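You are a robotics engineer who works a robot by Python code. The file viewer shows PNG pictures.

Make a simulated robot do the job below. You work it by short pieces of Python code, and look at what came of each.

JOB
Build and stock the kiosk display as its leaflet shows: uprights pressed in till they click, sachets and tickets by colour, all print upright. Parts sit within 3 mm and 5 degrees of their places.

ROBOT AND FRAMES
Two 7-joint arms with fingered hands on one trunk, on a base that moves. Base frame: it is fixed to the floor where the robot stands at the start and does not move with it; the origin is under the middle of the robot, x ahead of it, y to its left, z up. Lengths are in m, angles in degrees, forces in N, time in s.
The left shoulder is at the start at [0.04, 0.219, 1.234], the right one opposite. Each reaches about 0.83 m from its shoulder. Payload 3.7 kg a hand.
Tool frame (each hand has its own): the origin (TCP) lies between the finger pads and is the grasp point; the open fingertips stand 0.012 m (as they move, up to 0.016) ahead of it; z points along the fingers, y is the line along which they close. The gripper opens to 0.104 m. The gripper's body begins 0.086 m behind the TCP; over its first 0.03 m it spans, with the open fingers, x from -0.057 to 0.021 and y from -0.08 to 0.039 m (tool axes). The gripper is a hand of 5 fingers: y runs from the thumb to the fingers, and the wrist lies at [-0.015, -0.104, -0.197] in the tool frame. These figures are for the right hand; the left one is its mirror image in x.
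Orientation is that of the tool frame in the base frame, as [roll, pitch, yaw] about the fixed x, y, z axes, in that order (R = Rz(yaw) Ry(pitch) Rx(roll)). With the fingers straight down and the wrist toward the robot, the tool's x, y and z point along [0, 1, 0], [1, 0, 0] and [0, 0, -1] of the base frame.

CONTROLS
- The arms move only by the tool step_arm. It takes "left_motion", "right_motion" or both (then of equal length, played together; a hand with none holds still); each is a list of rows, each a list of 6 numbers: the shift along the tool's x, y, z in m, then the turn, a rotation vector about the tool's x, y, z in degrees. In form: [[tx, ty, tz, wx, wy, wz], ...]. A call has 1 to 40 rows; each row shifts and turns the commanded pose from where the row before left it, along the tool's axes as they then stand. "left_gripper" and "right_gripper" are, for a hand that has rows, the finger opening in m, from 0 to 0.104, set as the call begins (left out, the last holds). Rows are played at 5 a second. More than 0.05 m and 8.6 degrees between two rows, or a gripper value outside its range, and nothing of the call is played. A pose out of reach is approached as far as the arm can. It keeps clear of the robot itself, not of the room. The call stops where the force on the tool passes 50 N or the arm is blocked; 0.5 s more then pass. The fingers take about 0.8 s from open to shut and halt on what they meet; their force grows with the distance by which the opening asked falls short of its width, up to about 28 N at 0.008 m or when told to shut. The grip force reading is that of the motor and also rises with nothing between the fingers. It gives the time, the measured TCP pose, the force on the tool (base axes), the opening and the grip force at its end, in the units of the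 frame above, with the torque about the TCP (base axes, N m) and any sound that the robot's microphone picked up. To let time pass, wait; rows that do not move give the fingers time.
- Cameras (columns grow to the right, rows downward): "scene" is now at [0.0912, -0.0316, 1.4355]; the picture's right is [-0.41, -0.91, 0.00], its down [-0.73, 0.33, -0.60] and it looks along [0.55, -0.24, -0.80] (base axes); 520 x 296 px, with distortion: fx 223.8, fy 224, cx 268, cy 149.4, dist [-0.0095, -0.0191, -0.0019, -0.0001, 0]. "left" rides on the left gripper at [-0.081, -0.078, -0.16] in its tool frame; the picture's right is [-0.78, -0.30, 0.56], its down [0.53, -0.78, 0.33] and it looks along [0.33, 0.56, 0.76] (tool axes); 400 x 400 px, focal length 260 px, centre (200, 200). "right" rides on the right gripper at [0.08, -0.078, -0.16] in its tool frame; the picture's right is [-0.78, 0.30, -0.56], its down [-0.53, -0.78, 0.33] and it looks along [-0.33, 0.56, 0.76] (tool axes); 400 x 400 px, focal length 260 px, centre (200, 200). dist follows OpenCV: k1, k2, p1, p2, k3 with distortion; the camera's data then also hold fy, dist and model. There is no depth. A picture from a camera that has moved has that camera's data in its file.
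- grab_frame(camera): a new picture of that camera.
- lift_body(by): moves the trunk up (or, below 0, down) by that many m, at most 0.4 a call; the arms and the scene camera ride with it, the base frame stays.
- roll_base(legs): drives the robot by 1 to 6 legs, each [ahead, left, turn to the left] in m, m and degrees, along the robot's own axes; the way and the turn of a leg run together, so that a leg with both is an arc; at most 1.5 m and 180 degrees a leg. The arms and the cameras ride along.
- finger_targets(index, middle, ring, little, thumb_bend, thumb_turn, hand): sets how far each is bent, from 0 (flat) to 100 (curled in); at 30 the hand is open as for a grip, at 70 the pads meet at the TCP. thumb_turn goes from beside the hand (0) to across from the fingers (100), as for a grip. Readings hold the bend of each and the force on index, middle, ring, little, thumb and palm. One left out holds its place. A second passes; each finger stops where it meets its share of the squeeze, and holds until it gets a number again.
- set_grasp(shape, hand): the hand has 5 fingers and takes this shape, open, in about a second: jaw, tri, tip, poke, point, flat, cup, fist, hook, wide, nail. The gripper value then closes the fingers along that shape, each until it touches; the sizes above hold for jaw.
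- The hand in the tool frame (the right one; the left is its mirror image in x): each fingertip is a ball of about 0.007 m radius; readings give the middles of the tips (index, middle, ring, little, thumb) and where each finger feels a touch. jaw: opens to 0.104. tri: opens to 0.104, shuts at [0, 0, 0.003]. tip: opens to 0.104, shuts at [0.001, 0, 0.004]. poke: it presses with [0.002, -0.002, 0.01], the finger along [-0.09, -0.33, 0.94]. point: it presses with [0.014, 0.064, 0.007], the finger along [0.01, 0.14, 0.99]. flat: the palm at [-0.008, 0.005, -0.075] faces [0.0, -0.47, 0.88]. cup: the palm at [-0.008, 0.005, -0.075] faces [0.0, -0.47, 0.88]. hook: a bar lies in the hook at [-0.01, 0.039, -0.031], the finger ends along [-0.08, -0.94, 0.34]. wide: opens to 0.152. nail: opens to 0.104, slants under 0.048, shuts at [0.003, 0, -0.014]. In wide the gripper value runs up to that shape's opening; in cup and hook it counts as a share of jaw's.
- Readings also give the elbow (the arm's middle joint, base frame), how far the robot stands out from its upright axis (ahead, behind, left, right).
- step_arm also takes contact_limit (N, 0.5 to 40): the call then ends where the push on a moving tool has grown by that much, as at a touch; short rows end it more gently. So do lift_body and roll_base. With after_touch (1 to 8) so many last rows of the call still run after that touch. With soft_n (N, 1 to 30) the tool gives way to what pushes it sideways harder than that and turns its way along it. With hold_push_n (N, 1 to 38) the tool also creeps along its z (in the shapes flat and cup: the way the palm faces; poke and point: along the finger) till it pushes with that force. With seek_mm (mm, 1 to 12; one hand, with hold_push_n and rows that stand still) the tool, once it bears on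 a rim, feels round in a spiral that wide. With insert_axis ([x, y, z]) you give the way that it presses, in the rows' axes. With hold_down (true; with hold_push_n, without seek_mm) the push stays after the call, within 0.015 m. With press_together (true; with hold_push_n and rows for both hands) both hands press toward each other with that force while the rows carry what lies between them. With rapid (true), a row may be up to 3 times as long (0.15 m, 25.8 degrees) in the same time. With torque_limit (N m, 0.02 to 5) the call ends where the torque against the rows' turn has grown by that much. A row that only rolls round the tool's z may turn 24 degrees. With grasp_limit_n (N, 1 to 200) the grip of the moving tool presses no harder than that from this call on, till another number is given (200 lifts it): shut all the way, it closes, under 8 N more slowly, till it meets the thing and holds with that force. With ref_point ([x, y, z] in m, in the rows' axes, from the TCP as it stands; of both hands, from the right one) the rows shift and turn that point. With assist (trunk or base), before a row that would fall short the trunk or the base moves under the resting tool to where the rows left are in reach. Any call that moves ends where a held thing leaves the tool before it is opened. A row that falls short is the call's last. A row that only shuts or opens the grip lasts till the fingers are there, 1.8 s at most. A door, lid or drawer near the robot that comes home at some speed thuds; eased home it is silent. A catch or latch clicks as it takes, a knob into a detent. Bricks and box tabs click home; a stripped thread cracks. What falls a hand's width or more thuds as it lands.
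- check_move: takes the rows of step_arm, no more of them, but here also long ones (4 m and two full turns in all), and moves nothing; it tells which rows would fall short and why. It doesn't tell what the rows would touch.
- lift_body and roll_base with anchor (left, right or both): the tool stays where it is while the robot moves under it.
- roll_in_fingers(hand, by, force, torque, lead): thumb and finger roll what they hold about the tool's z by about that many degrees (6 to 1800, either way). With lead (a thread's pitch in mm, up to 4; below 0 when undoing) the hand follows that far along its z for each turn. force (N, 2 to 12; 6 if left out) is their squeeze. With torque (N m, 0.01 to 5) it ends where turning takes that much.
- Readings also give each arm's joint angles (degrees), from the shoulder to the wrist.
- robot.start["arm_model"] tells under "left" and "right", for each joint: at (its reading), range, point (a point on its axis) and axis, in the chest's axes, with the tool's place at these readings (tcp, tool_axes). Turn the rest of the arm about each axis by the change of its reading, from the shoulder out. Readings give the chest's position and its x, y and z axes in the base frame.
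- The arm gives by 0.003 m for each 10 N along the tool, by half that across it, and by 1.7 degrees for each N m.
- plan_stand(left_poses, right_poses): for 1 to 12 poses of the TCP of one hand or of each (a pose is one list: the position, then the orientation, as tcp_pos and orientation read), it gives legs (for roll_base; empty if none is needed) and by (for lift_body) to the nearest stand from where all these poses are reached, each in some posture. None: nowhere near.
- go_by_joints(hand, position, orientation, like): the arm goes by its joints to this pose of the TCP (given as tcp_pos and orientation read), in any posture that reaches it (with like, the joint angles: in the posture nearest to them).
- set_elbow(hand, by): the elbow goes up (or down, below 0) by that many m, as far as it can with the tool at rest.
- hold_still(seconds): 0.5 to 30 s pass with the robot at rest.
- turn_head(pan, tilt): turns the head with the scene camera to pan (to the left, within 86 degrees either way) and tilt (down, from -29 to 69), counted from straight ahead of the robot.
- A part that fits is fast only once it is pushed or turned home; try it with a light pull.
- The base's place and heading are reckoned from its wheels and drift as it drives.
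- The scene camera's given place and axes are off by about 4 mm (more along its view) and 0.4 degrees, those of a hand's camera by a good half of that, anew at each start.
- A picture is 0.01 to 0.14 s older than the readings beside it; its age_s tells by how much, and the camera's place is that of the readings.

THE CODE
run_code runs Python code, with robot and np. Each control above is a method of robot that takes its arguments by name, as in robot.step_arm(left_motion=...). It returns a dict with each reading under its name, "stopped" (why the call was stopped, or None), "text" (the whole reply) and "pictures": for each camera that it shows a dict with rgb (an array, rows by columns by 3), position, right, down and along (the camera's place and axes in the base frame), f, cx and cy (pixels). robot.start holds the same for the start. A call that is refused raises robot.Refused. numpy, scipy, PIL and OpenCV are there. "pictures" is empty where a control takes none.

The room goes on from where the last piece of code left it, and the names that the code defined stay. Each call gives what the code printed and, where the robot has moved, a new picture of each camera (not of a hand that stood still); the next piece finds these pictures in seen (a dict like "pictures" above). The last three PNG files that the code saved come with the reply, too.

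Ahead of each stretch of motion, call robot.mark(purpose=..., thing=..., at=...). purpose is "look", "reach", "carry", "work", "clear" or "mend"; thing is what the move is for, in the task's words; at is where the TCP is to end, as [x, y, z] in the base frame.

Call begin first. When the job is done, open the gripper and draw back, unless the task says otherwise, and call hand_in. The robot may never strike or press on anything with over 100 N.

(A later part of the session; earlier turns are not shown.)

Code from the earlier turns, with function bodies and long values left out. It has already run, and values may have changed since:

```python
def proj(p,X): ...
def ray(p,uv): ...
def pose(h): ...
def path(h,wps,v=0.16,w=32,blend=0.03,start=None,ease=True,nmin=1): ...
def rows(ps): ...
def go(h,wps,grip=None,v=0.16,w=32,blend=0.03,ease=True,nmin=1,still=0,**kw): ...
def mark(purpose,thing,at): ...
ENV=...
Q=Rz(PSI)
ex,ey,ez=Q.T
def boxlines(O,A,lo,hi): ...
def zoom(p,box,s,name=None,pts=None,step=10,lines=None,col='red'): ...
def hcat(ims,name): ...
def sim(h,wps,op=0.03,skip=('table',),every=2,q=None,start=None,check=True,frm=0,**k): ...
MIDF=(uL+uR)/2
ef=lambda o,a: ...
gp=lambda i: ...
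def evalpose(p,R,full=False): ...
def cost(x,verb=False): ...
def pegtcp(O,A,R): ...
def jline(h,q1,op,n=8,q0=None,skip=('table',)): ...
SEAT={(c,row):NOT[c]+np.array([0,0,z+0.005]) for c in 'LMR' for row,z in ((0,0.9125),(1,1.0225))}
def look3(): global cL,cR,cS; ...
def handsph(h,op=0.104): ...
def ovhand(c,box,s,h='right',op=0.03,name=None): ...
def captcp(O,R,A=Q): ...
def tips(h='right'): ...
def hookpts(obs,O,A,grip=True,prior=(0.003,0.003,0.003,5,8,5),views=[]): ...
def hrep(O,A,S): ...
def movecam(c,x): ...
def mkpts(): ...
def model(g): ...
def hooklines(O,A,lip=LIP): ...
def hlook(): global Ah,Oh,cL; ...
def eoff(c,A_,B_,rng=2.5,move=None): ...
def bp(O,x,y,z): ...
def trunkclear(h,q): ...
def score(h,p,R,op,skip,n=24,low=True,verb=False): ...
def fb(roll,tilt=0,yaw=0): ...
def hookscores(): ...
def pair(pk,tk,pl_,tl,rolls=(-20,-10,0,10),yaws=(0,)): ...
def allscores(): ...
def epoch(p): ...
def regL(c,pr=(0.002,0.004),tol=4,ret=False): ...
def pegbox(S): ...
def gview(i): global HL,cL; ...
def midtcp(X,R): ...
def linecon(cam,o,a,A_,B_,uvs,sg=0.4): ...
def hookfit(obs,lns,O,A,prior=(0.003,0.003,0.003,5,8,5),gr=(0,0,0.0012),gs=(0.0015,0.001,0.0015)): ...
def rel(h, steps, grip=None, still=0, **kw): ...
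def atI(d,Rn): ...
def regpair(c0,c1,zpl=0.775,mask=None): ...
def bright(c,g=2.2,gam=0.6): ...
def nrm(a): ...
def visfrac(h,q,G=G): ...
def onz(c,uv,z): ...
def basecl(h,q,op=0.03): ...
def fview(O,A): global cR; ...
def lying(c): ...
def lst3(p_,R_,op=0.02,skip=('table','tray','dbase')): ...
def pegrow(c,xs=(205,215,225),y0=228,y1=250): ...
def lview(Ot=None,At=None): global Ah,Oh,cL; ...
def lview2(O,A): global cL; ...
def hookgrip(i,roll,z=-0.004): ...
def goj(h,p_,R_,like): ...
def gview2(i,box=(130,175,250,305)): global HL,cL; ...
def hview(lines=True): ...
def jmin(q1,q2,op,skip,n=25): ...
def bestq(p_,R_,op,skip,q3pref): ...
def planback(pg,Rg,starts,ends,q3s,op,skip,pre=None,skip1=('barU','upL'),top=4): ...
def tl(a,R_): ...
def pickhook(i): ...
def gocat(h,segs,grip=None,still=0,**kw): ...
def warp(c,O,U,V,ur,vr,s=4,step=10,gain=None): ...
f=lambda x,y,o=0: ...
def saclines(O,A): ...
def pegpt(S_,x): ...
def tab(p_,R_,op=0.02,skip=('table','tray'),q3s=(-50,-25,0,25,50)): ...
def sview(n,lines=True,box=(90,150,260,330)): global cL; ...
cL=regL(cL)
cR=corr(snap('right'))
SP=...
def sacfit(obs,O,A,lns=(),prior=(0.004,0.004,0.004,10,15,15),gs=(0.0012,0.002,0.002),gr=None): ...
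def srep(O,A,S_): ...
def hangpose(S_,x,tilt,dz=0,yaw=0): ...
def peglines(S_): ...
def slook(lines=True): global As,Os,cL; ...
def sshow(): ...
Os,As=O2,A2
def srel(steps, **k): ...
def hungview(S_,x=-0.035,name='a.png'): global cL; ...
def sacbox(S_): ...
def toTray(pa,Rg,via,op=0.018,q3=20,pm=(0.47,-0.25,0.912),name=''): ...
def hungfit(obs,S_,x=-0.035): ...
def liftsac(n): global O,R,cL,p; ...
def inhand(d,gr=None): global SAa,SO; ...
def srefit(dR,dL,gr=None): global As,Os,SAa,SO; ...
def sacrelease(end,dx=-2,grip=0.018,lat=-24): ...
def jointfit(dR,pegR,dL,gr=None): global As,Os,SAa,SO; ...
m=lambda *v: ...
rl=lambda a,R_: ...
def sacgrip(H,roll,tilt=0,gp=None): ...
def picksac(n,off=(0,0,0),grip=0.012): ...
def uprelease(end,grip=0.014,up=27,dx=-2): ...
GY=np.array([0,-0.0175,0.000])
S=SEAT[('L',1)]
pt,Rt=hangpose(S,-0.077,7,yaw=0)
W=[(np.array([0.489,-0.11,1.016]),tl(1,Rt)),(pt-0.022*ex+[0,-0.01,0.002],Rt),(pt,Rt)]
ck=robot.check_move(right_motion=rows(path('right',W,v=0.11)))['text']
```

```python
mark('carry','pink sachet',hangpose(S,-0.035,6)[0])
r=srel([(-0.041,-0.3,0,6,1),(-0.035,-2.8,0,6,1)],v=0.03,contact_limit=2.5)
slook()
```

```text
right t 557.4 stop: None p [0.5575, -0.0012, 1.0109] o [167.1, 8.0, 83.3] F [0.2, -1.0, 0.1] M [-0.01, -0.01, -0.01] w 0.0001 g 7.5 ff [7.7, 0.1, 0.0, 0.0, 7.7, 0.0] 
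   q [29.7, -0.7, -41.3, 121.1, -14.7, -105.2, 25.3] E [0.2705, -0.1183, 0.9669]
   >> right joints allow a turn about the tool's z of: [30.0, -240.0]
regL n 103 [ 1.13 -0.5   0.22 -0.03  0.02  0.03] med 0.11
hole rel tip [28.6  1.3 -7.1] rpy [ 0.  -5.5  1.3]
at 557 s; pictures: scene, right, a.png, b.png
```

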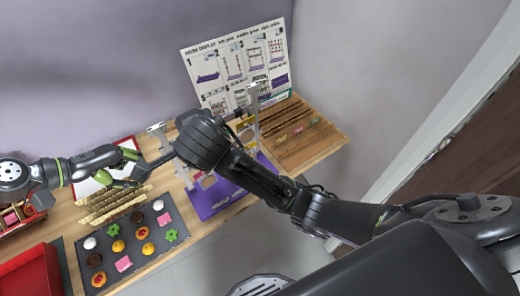

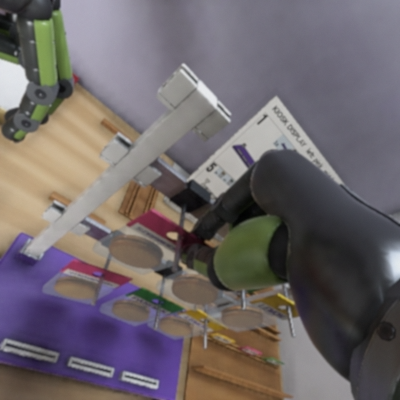

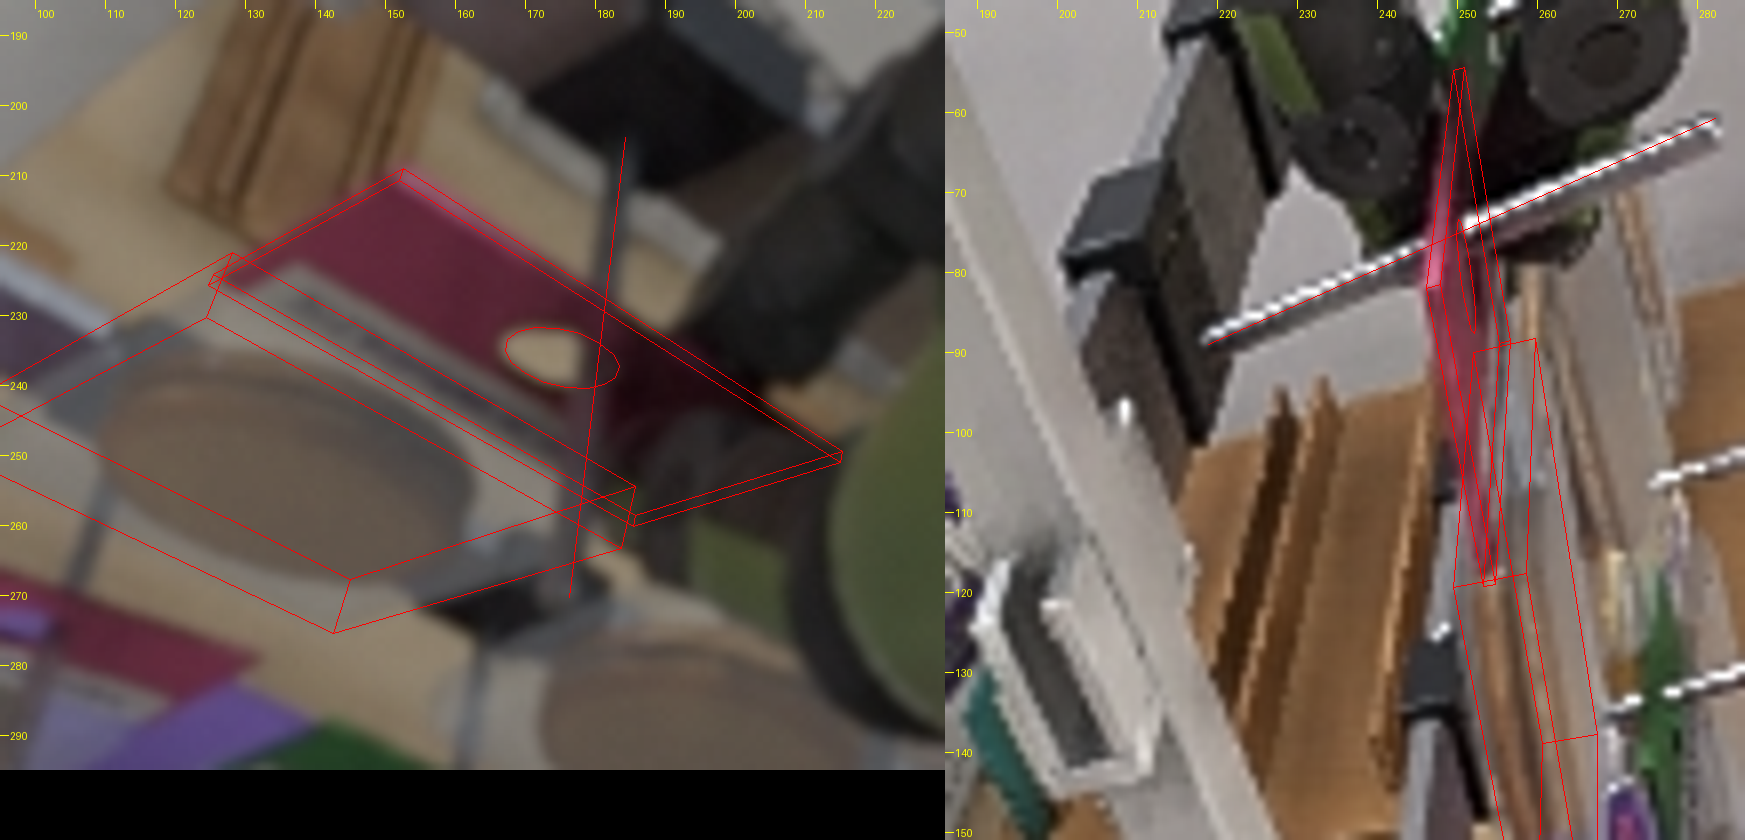

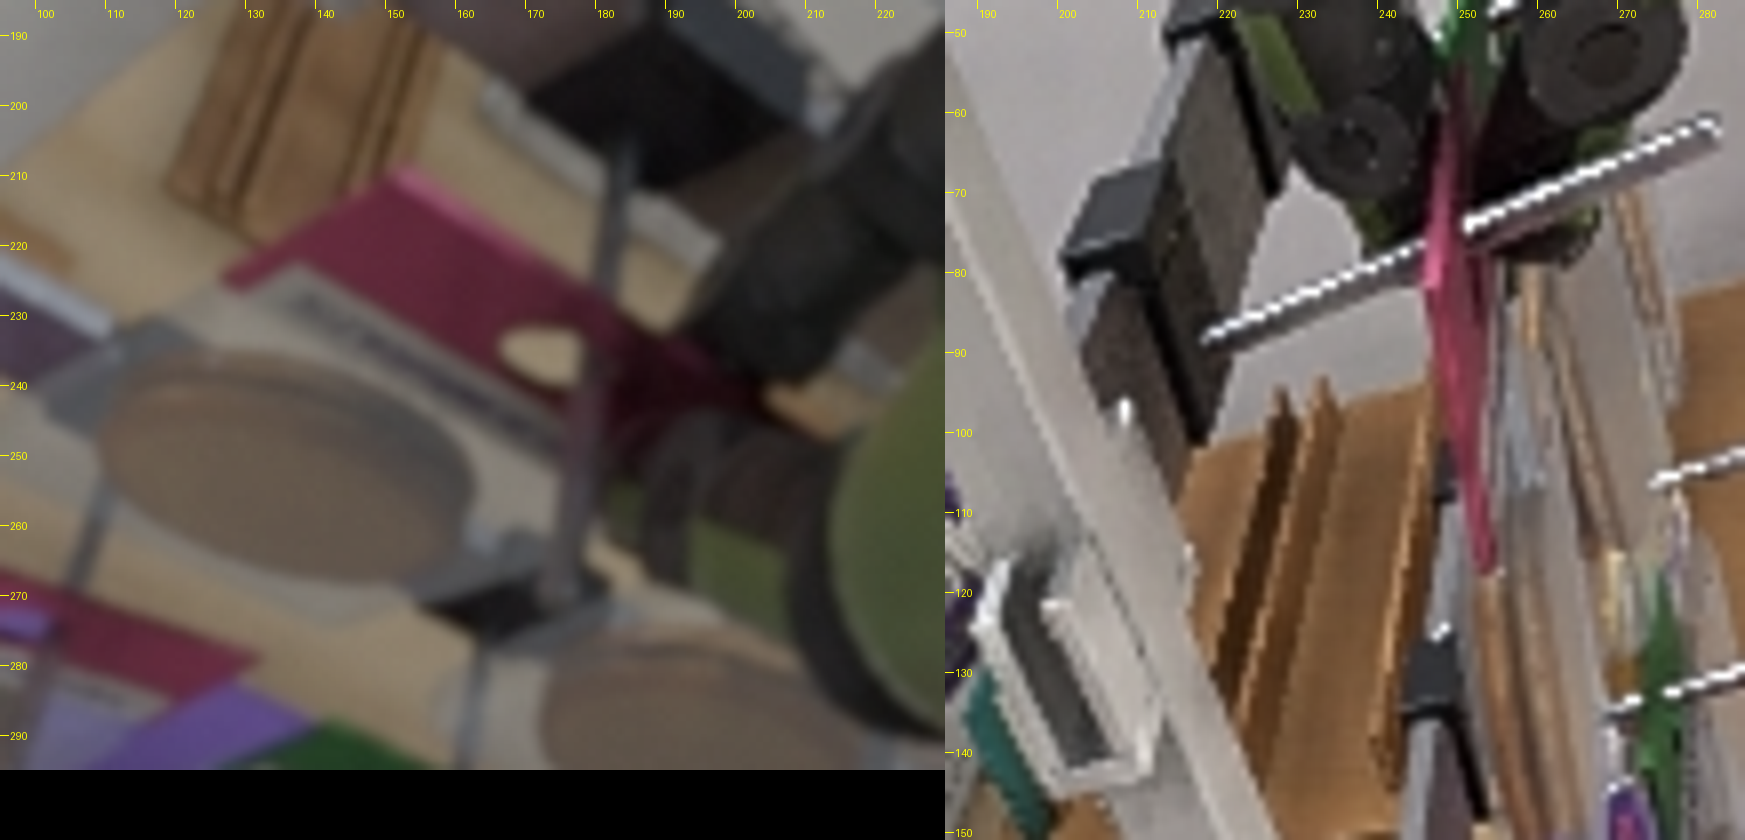

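```python
jointfit({'TL':(151.5,208.3),'BL':(126,224.5),'H':(174.5,236),'lTL':(137.5,222)},[(184,207),(175,265)],{'TL':(247,81),'TR':(248.7,56),'mBL':(253.5,118)})
```

```text
[ 1.3  1.3 -2.8  0.5  0.3 -0.3 -0.2 -1.3 -0.3  0.   0.2 -1.   0.   1.2 -2.8  1.3 -1.6  0.3 -0.2] cam shift [-0.3 -1.1  0.2]
x -35.0 hole rel axis (y,z) [ 0.6 -4.4] rpy [ 0.7 -6.   2.6]
at 557 s; pictures: none, as the robot has not moved
```

```python
mark('carry','pink sachet',pose('right')[0]+Q@np.array([0,-0.001,0]))
r=rel('right',[[0,-1.0,0,0,0,-1.5]],piv=Os,v=0.01)
p,R=pose('right'); end=(np.array([0.485,-0.012,1.045]),tl(10,R))
mark('clear','pink sachet',end[0])
r=uprelease(end,grip=0.018,dx=-0.5)
hungview(S)
```

```text
right t 558.3 stop: None p [0.5559, -0.0036, 1.0121] o [167.0, 8.2, 81.5] F [-0.8, -0.7, -1.2] M [-0.03, 0.0, -0.01] w 0.0001 g 7.4 ff [7.7, 0.1, 0.0, 0.1, 7.8, 0.1] 
   q [29.9, -1.1, -41.7, 120.8, -16.4, -106.2, 26.1] E [0.2731, -0.1167, 0.9679]
   >> right joints allow a turn about the tool's z of: [30.0, -250.0]
right t 561.6 stop: None p [0.4844, -0.0107, 1.0428] o [156.7, 6.7, 80.4] F [0.1, 0.2, 0.2] M [0.0, -0.05, -0.01] w 0.0196 g 0.1 ff [0.1, 0.1, 0.1, 0.1, 0.0, 0.1] 
   q [20.6, 1.3, -47.7, 140.7, -29.4, -108.2, 23.2] E [0.2254, -0.1192, 0.9399]
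   >> right joints allow a turn about the tool's z of: [20.0, -280.0]
regL n 102 [ 1.34 -0.44  0.04 -0.04  0.04  0.03] med 0.16
at 562 s; pictures: scene, right, a.png
```

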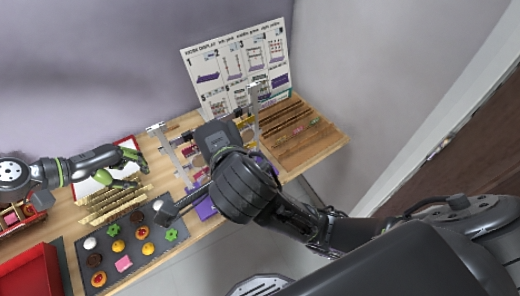

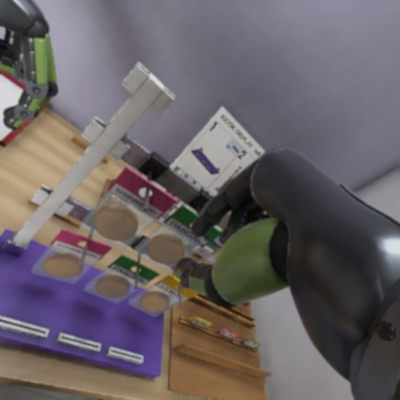

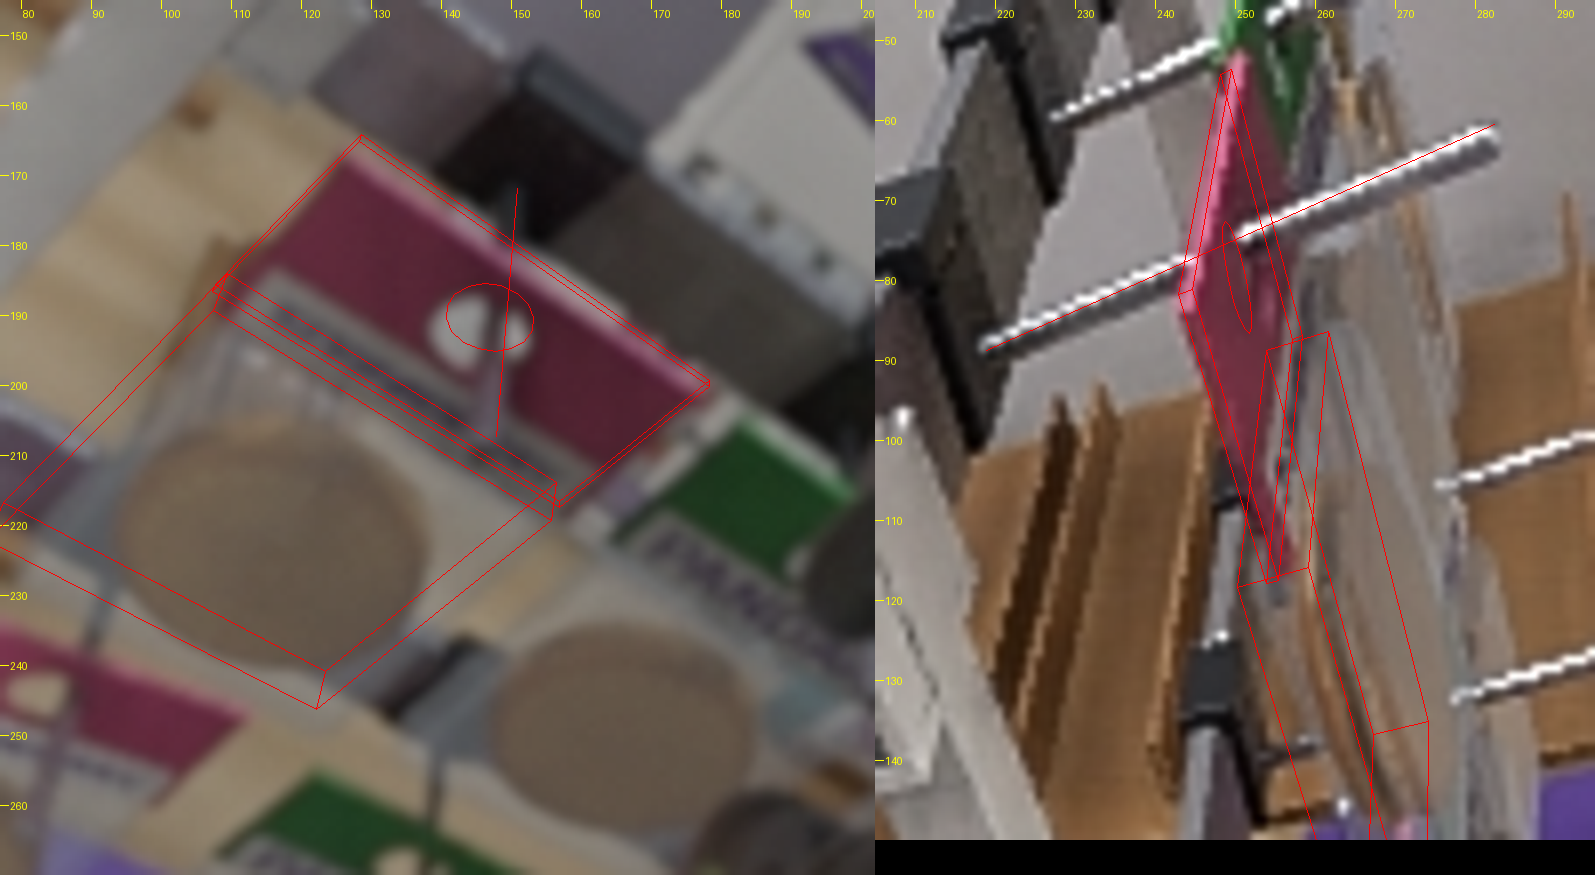

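```python
L=[]
for k,S_ in SEAT.items():
    O=pegpt(S_,-0.035)-[0,0,0.004]; L+=boxlines(O,Q,(-0.0005,-.03,-.0215),(0.0005,.03,.012))
zoom(cL,(215,0,345,130),11,'a.png',step=10)
zoom(cL,(215,100,345,230),11,'b.png',step=10,lines=L)
zoom(bright(cR,1.3,0.85),(20,150,230,330),7,'c.png',step=10,lines=L)
print(SEAT, tips())
```

```text
{('L', 0): array([0.5954, 0.0126, 0.9167]), ('L', 1): array([0.5954, 0.0126, 1.0267]), ('M', 0): array([ 0.5926, -0.0593,  0.9167]), ('M', 1): array([ 0.5926, -0.0593,  1.0267]), ('R', 0): array([ 0.5898, -0.1312,  0.9167]), ('R', 1): array([ 0.5898, -0.1312,  1.0267])} [[ 0.5003 -0.0139  1.0452]
 [ 0.4631 -0.0103  1.0852]
 [ 0.4534 -0.0255  1.0927]
 [ 0.4472 -0.033   1.1002]
 [ 0.4698 -0.0088  1.0332]]
at 562 s; pictures: a.png, b.png, c.png
```

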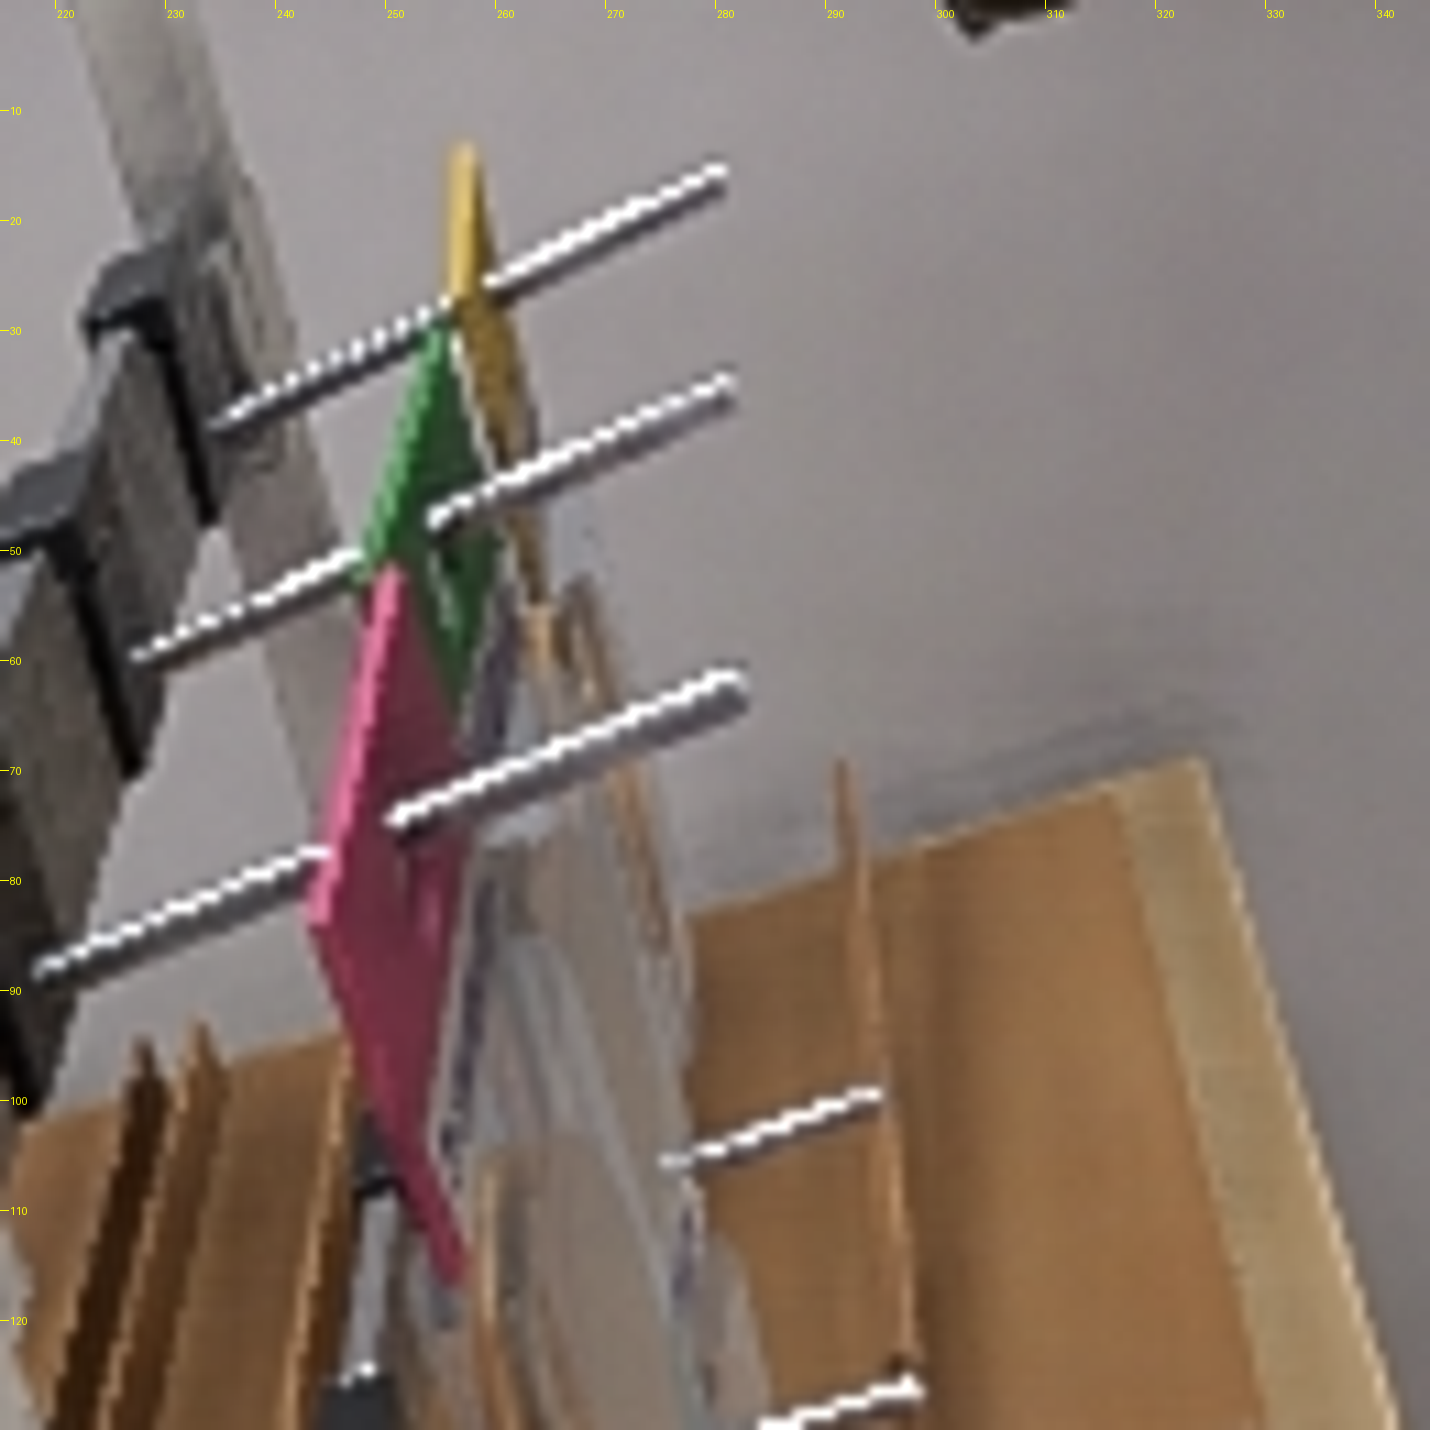

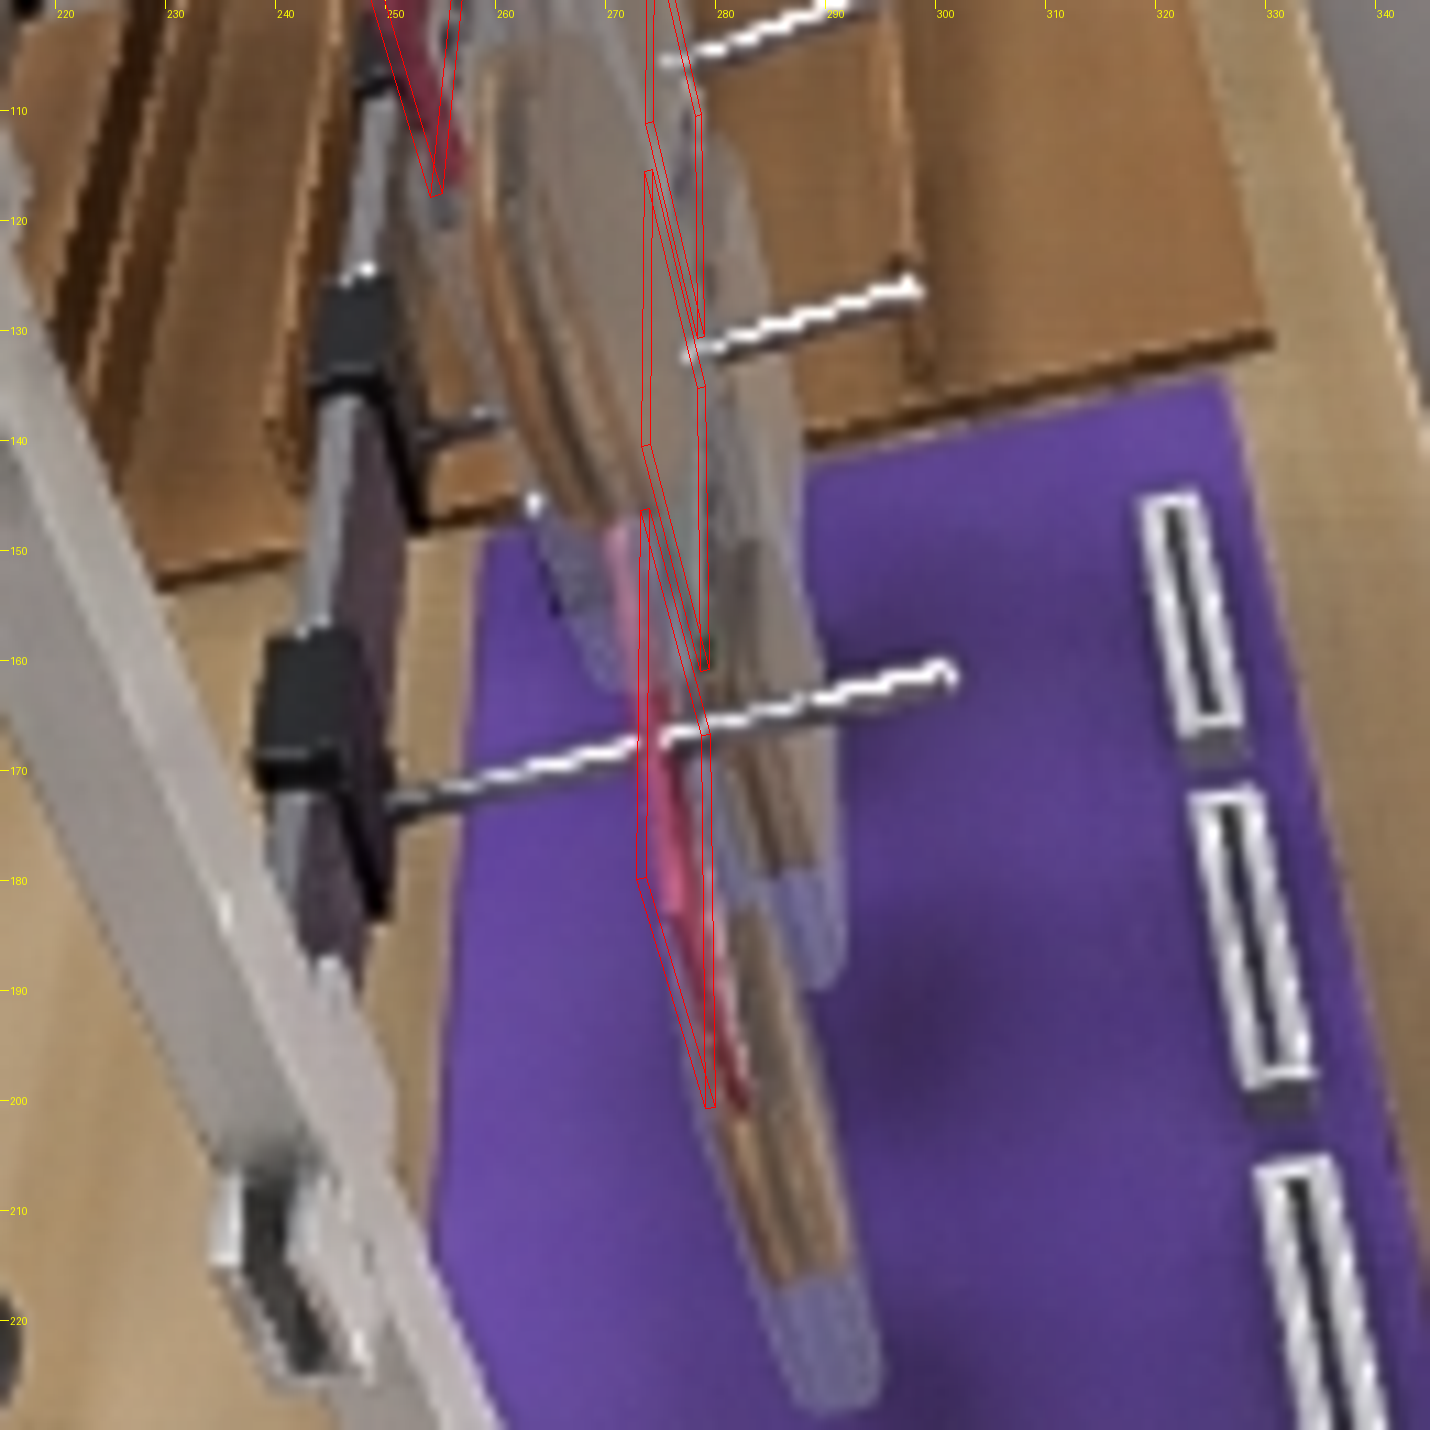

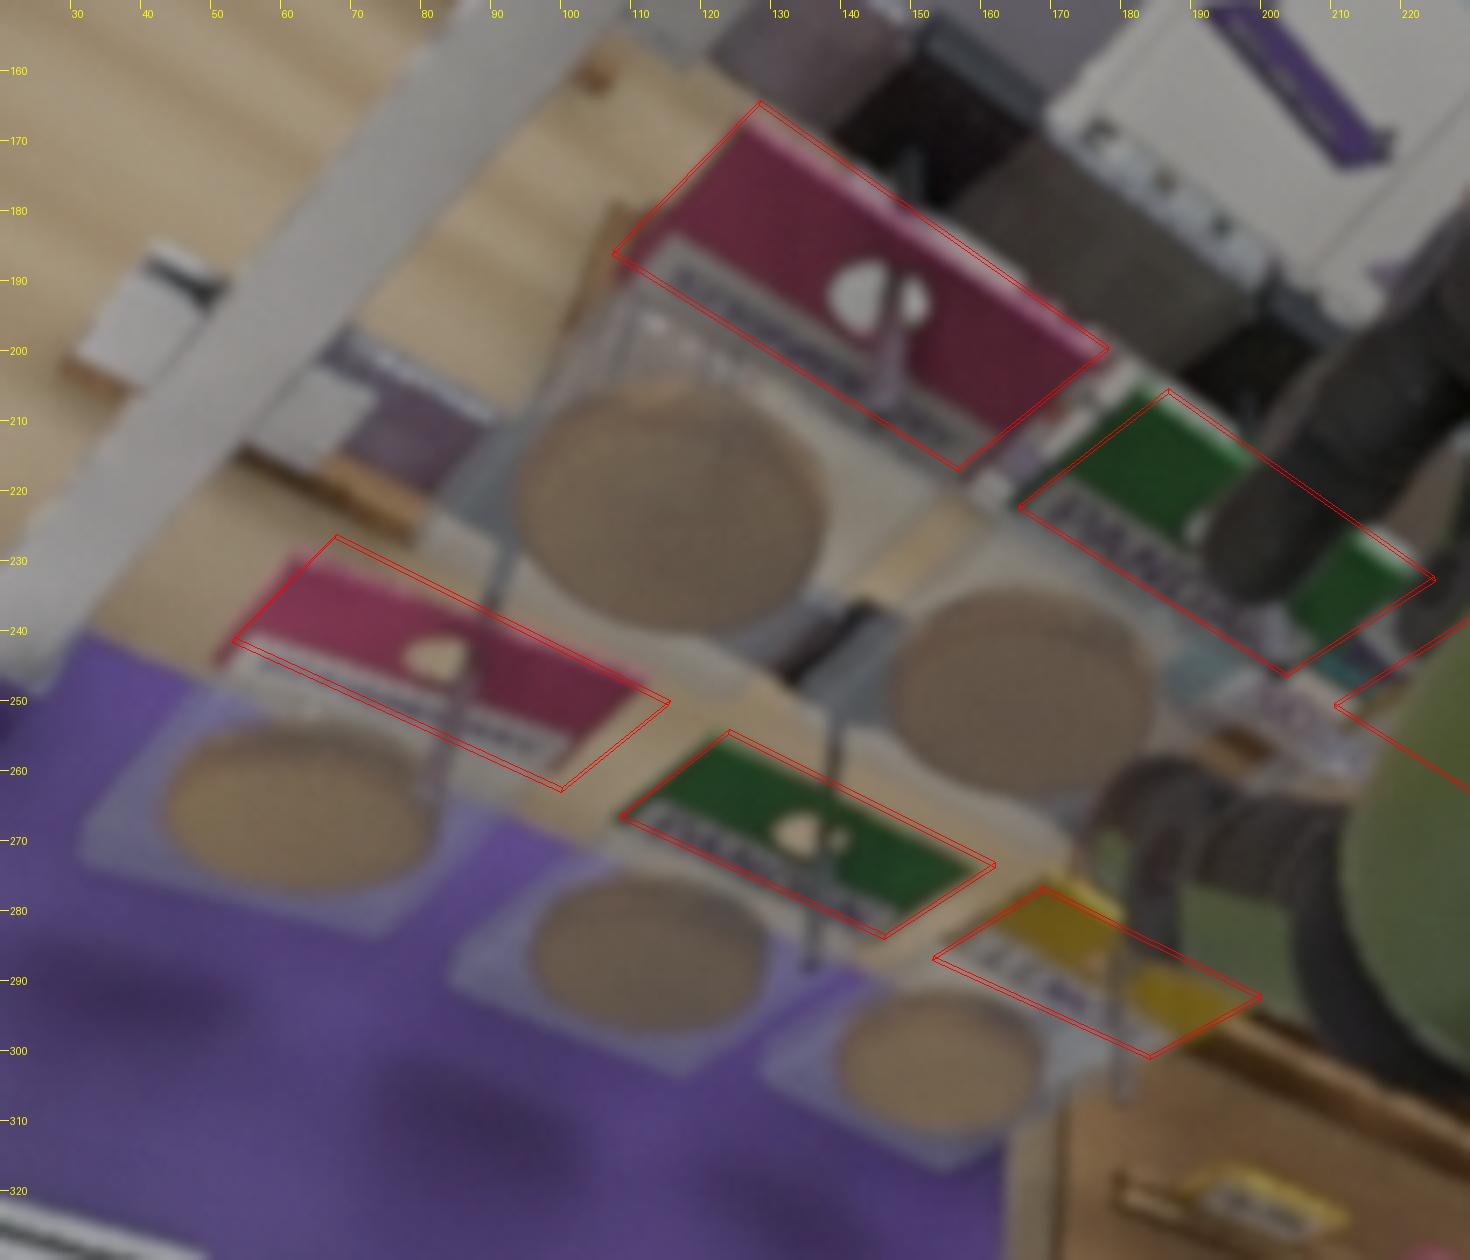

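```python
def ony(c,uv,y):
    d=ray(c,uv); d=d if np.ndim(d)==1 else d[1]
    t=(y-(c['position']-MIDF)@ey)/(d@ey); return c['position']+t*d
def edgeyaw(k,tl_,tr_):
    S_=SEAT[k]; y0=(S_-MIDF)@ey; a=(ony(cL,tl_,y0+0.03)-S_)@Q*1e3; b=(ony(cL,tr_,y0-0.03)-S_)@Q*1e3
    print(k,a.round(1),b.round(1),'yaw %.1f roll %.1f'%(np.degrees(np.arctan2(b[0]-a[0],60)),np.degrees(np.arctan2(a[2]-b[2],60))))
edgeyaw(('L',1),(243.7,84),(250.3,51.5)); edgeyaw(('M',1),(247.5,52.5),(255,29)); edgeyaw(('L',0),(276,183),(271,147.5))
print(proj(cL,pegpt(SEAT[('R',1)],-0.037)+[0,0,0.008]-ey*0.03),proj(cL,pegpt(SEAT[('R',1)],-0.037)+[0,0,0.008]+ey*0.03))
edgeyaw(('R',1),(256.6,30),(257.2,13.5))
print(ENV)
```

```text
('L', 1) [-34.4  30.   -9.6] [-36.8 -30.   -6.1] yaw -2.3 roll -3.4
('M', 1) [-32.2  30.   -9.6] [-37.3 -30.   -6.8] yaw -4.8 roll -2.6
('L', 0) [-36.8  30.  -12.8] [-31.6 -30.   -8.6] yaw 4.9 roll -4.0
[257.8519  12.9825] [255.4876  26.6314]
('R', 1) [-37.3  30.  -11.3] [-36.1 -30.   -7.8] yaw 1.2 roll -3.3
{'table': ([0.455, -0.54, 0.72], [1.0, 1.5, 0.755]), 'backwall': ([0.96, -1, 0], [1.2, 2, 2.5]), 'tray': (array([ 0.46 , -0.52 ,  0.755]), array([ 0.8 , -0.24,  0.8 ])), 'post': ([-0.5, -0.6, 0], [0.28, -0.4, 2.2]), 'rwall': ([0.28, -0.9, 0], [0.55, -0.56, 2.5]), 'rwall2': ([0.55, -0.9, 0], [1.0, -0.59, 2.5]), 'upL': (array([0.5889, 0.045 , 0.7755]), array([0.6029, 0.085 , 1.0805])), 'upR': (array([ 0.5795, -0.2036,  0.7755]), array([ 0.5935, -0.1636,  1.0805])), 'barU': (array([ 0.586 , -0.175 ,  1.0005]), array([0.599 , 0.057 , 1.0265])), 'barL': (array([ 0.586 , -0.175 ,  0.8905]), array([0.599 , 0.057 , 0.9165])), 'dbase': (array([ 0.485, -0.21 ,  0.76 ]), array([0.61 , 0.09 , 0.778])), 'left clutter': (array([0.455, 0.12 , 0.75 ]), array([0.9 , 0.6 , 0.84])), 'tickets':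 (array([ 0.573, -0.485,  0.76 ]), array([ 0.587, -0.263,  0.798])), 'pegL0': (array([0.5284, 0.0106, 0.8957]), array([0.5904, 0.0166, 0.9067])), 'pegM0': (array([ 0.5256, -0.0613,  0.8957]), array([ 0.5876, -0.0553,  0.9067])), 'holders': (array([ 0.491, -0.157,  0.78 ]), array([0.51, 0.05, 0.79])), 'pegR0': (array([ 0.5228, -0.1332,  0.8957]), array([ 0.5848, -0.1272,  0.9067])), 'pegL1': (array([0.5284, 0.0106, 1.0057]), array([0.5904, 0.0166, 1.0167])), 'pegM1': (array([ 0.5256, -0.0613,  1.0057]), array([ 0.5876, -0.0553,  1.0167])), 'pegR1': (array([ 0.5228, -0.1332,  1.0057]), array([ 0.5848, -0.1272,  1.0167])), 'sacL0': (array([ 0.5524, -0.017 ,  0.814 ]), array([0.5684, 0.045 , 0.91  ])), 'sacM0': (array([ 0.5496, -0.089 ,  0.814 ]), array([ 0.5656, -0.027 ,  0.91  ])), 'sacR0': (array([ 0.5469, -0.1609,  0.814 ]), array([ 0.5629, -0.0989,  0.91  ])), 'header': (array([ 0.75 , -0.505,  0.76 ]), array([ 0.775, -0.26 ,  0.815])), 'sacR1': (array([ 0.5469, -0.1609,  0.924 ]), array([ 0.5629, -0.0989,  1.02  ])), 'sacM1': (array([ 0.5496, -0.089 ,  0.924 ]), array([ 0.5656, -0.027 ,  1.02  ]))}
at 562 s; pictures: none, as the robot has not moved
```

```python
ENV['sacL1']=sacbox(SEAT[('L',1)])
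p,R=pose('right'); T=tips(); print((T-p)@R*1e3)
IX=R.T@(T[0]-p); Sg=SEAT[('M',1)]
Rn=R.copy(); 
ball=lambda S_,x,y,z: S_+Q@np.array([x,y,z])/1e3
w1=(ball(Sg,-75,-24,2)-Rn@IX,Rn); w2=(ball(Sg,-49,-25,-11)-Rn@IX,Rn)
sim('right',[w1,w2],op=0.02,skip=('table',),every=1,v=0.1)
```

```text
[[ -0.8  15.8   4.3]
 [ -8.1  -2.8 -46.7]
 [-25.4  -7.1 -54.5]
 [-34.7  -9.  -62.4]
 [  0.6 -17.3   3. ]]
8 rows: every row is in reach
   [ 0.484 -0.011  1.043] [  20    2  -47  140  -29 -107   24] e0.000 E [ 0.22 -0.12  0.94] (0.038, 'pegL1:0')
   [ 0.485 -0.014  1.042] [  20    2  -47  140  -28 -107   24] e0.000 E [ 0.22 -0.12  0.94] (0.038, 'pegL1:0')
   [ 0.488 -0.024  1.04 ] [  20    4  -45  141  -27 -106   23] e0.000 E [ 0.22 -0.13  0.94] (0.038, 'pegM1:0')
   [ 0.492 -0.04   1.036] [  19    6  -42  141  -23 -103   23] e0.000 E [ 0.21 -0.14  0.94] (0.024, 'pegM1:0')
   [ 0.496 -0.058  1.031] [  18    9  -38  141  -20 -101   23] e0.000 E [ 0.2  -0.16  0.94] (0.014, 'pegM1:0')
   [ 0.502 -0.073  1.026] [ 17  11 -35 141 -17 -98  23] e0.000 E [ 0.2  -0.17  0.94] (0.011, 'pegM1:0')
   [ 0.514 -0.078  1.02 ] [ 17  12 -34 138 -15 -95  24] e0.000 E [ 0.19 -0.17  0.94] (0.011, 'pegM1:0')
   [ 0.524 -0.079  1.015] [ 17  12 -33 136 -15 -93  24] e0.000 E [ 0.2  -0.17  0.94] (0.001, 'sacM1:0')
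   [ 0.527 -0.079  1.013] [ 17  12 -33 135 -15 -93  24] e0.000 E [ 0.2  -0.17  0.94] (-0.002, 'sacM1:0')
at 562 s; pictures: scene
```

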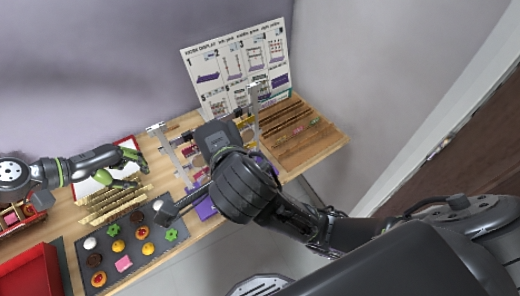

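```python
mark('reach','upper green sachet (square it)',w2[0])
w1=(ball(Sg,-76,-25,5)-Rn@IX,Rn)
r=go('right',[w1,w2],v=0.09,blend=0.01)
def nview(S_,name='a.png',y=-25):
    global cL
    look3(); cL=regL(cL); O=pegpt(S_,-0.035)-[0,0,0.004]; T=tips(); print('ball',((T[0]-S_)@Q*1e3).round(1))
    th=np.linspace(0,2*np.pi,17); ci=[T[0]+0.006*(np.cos(t)*ex+np.sin(t)*ez) for t in th]
    L=boxlines(O,Q,(-0.0005,-.03,-.0215),(0.0005,.03,.012))+list(zip(ci[:-1],ci[1:]))
    u=proj(cL,O).round().astype(int); v=proj(cR,O+ey*y/1e3).round().astype(int)
    hcat([zoom(bright(cR,1.3,0.85),(v[0]-55,v[1]-50,v[0]+45,v[1]+50),8,step=10,lines=L),zoom(cL,(u[0]-25,u[1]-40,u[0]+40,u[1]+35),12,step=10,lines=L)],name)
nview(Sg)
```

```text
right t 564.0 stop: None p [0.5279, -0.0802, 1.0154] o [156.8, 6.7, 80.3] F [0.0, 0.2, 0.5] M [-0.03, 0.0, -0.03] w 0.0196 g 0.0 ff [0.0, 0.2, 0.0, 0.1, 0.1, 0.1] 
   q [19.7, 13.7, -35.0, 135.6, -13.4, -94.7, 26.6] E [0.2048, -0.1876, 0.9481]
   >> right joints allow a turn about the tool's z of: [50.0, -270.0]
regL n 103 [ 1.14 -0.56  0.25 -0.03  0.02  0.04] med 0.11
ball [-47.8 -26.   -9. ]
at 564 s; pictures: scene, right, a.png
```

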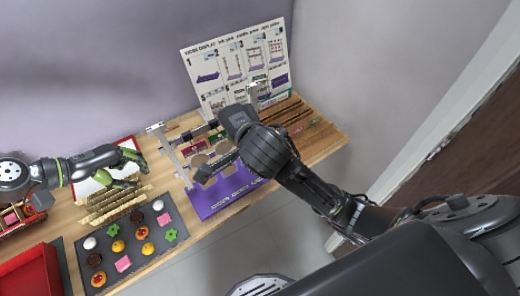

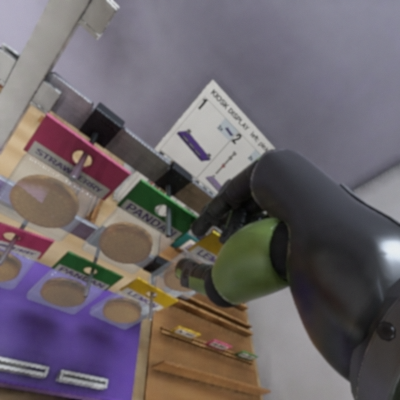

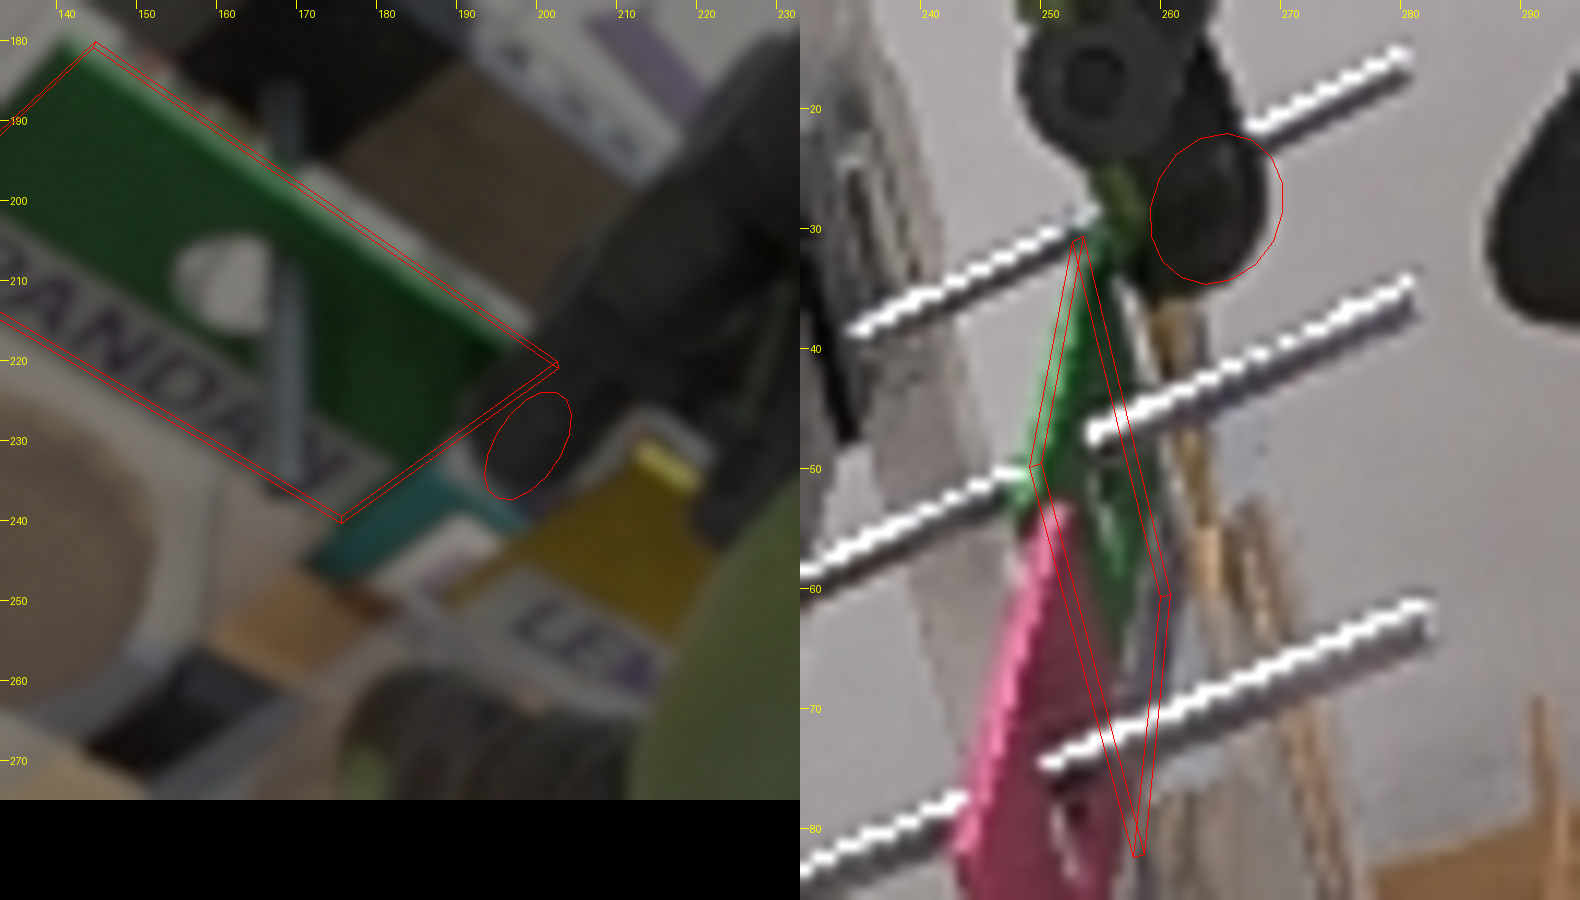

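```python
mark('work','upper green sachet (square it)',pose('right')[0]+Q@np.array([0.002,0.002,0]))
r=rel('right',[[1.8,2,-0.5]],v=0.006)
nview(Sg)
```

```text
right t 565.5 stop: None p [0.5288, -0.0788, 1.0151] o [156.7, 6.7, 80.3] F [-0.4, 0.3, -0.1] M [0.01, 0.0, 0.03] w 0.0196 g 0.0 ff [0.0, 0.0, 0.1, 0.1, 0.0, 0.1] 
   q [19.8, 13.4, -35.4, 135.3, -13.9, -94.5, 26.7] E [0.2054, -0.186, 0.9484]
   >> right joints allow a turn about the tool's z of: [50.0, -270.0]
regL n 97 [ 1.05 -0.53  0.3  -0.02  0.02  0.04] med 0.21
ball [-47.  -24.6  -9.2]
at 565 s; pictures: scene, a.png
```

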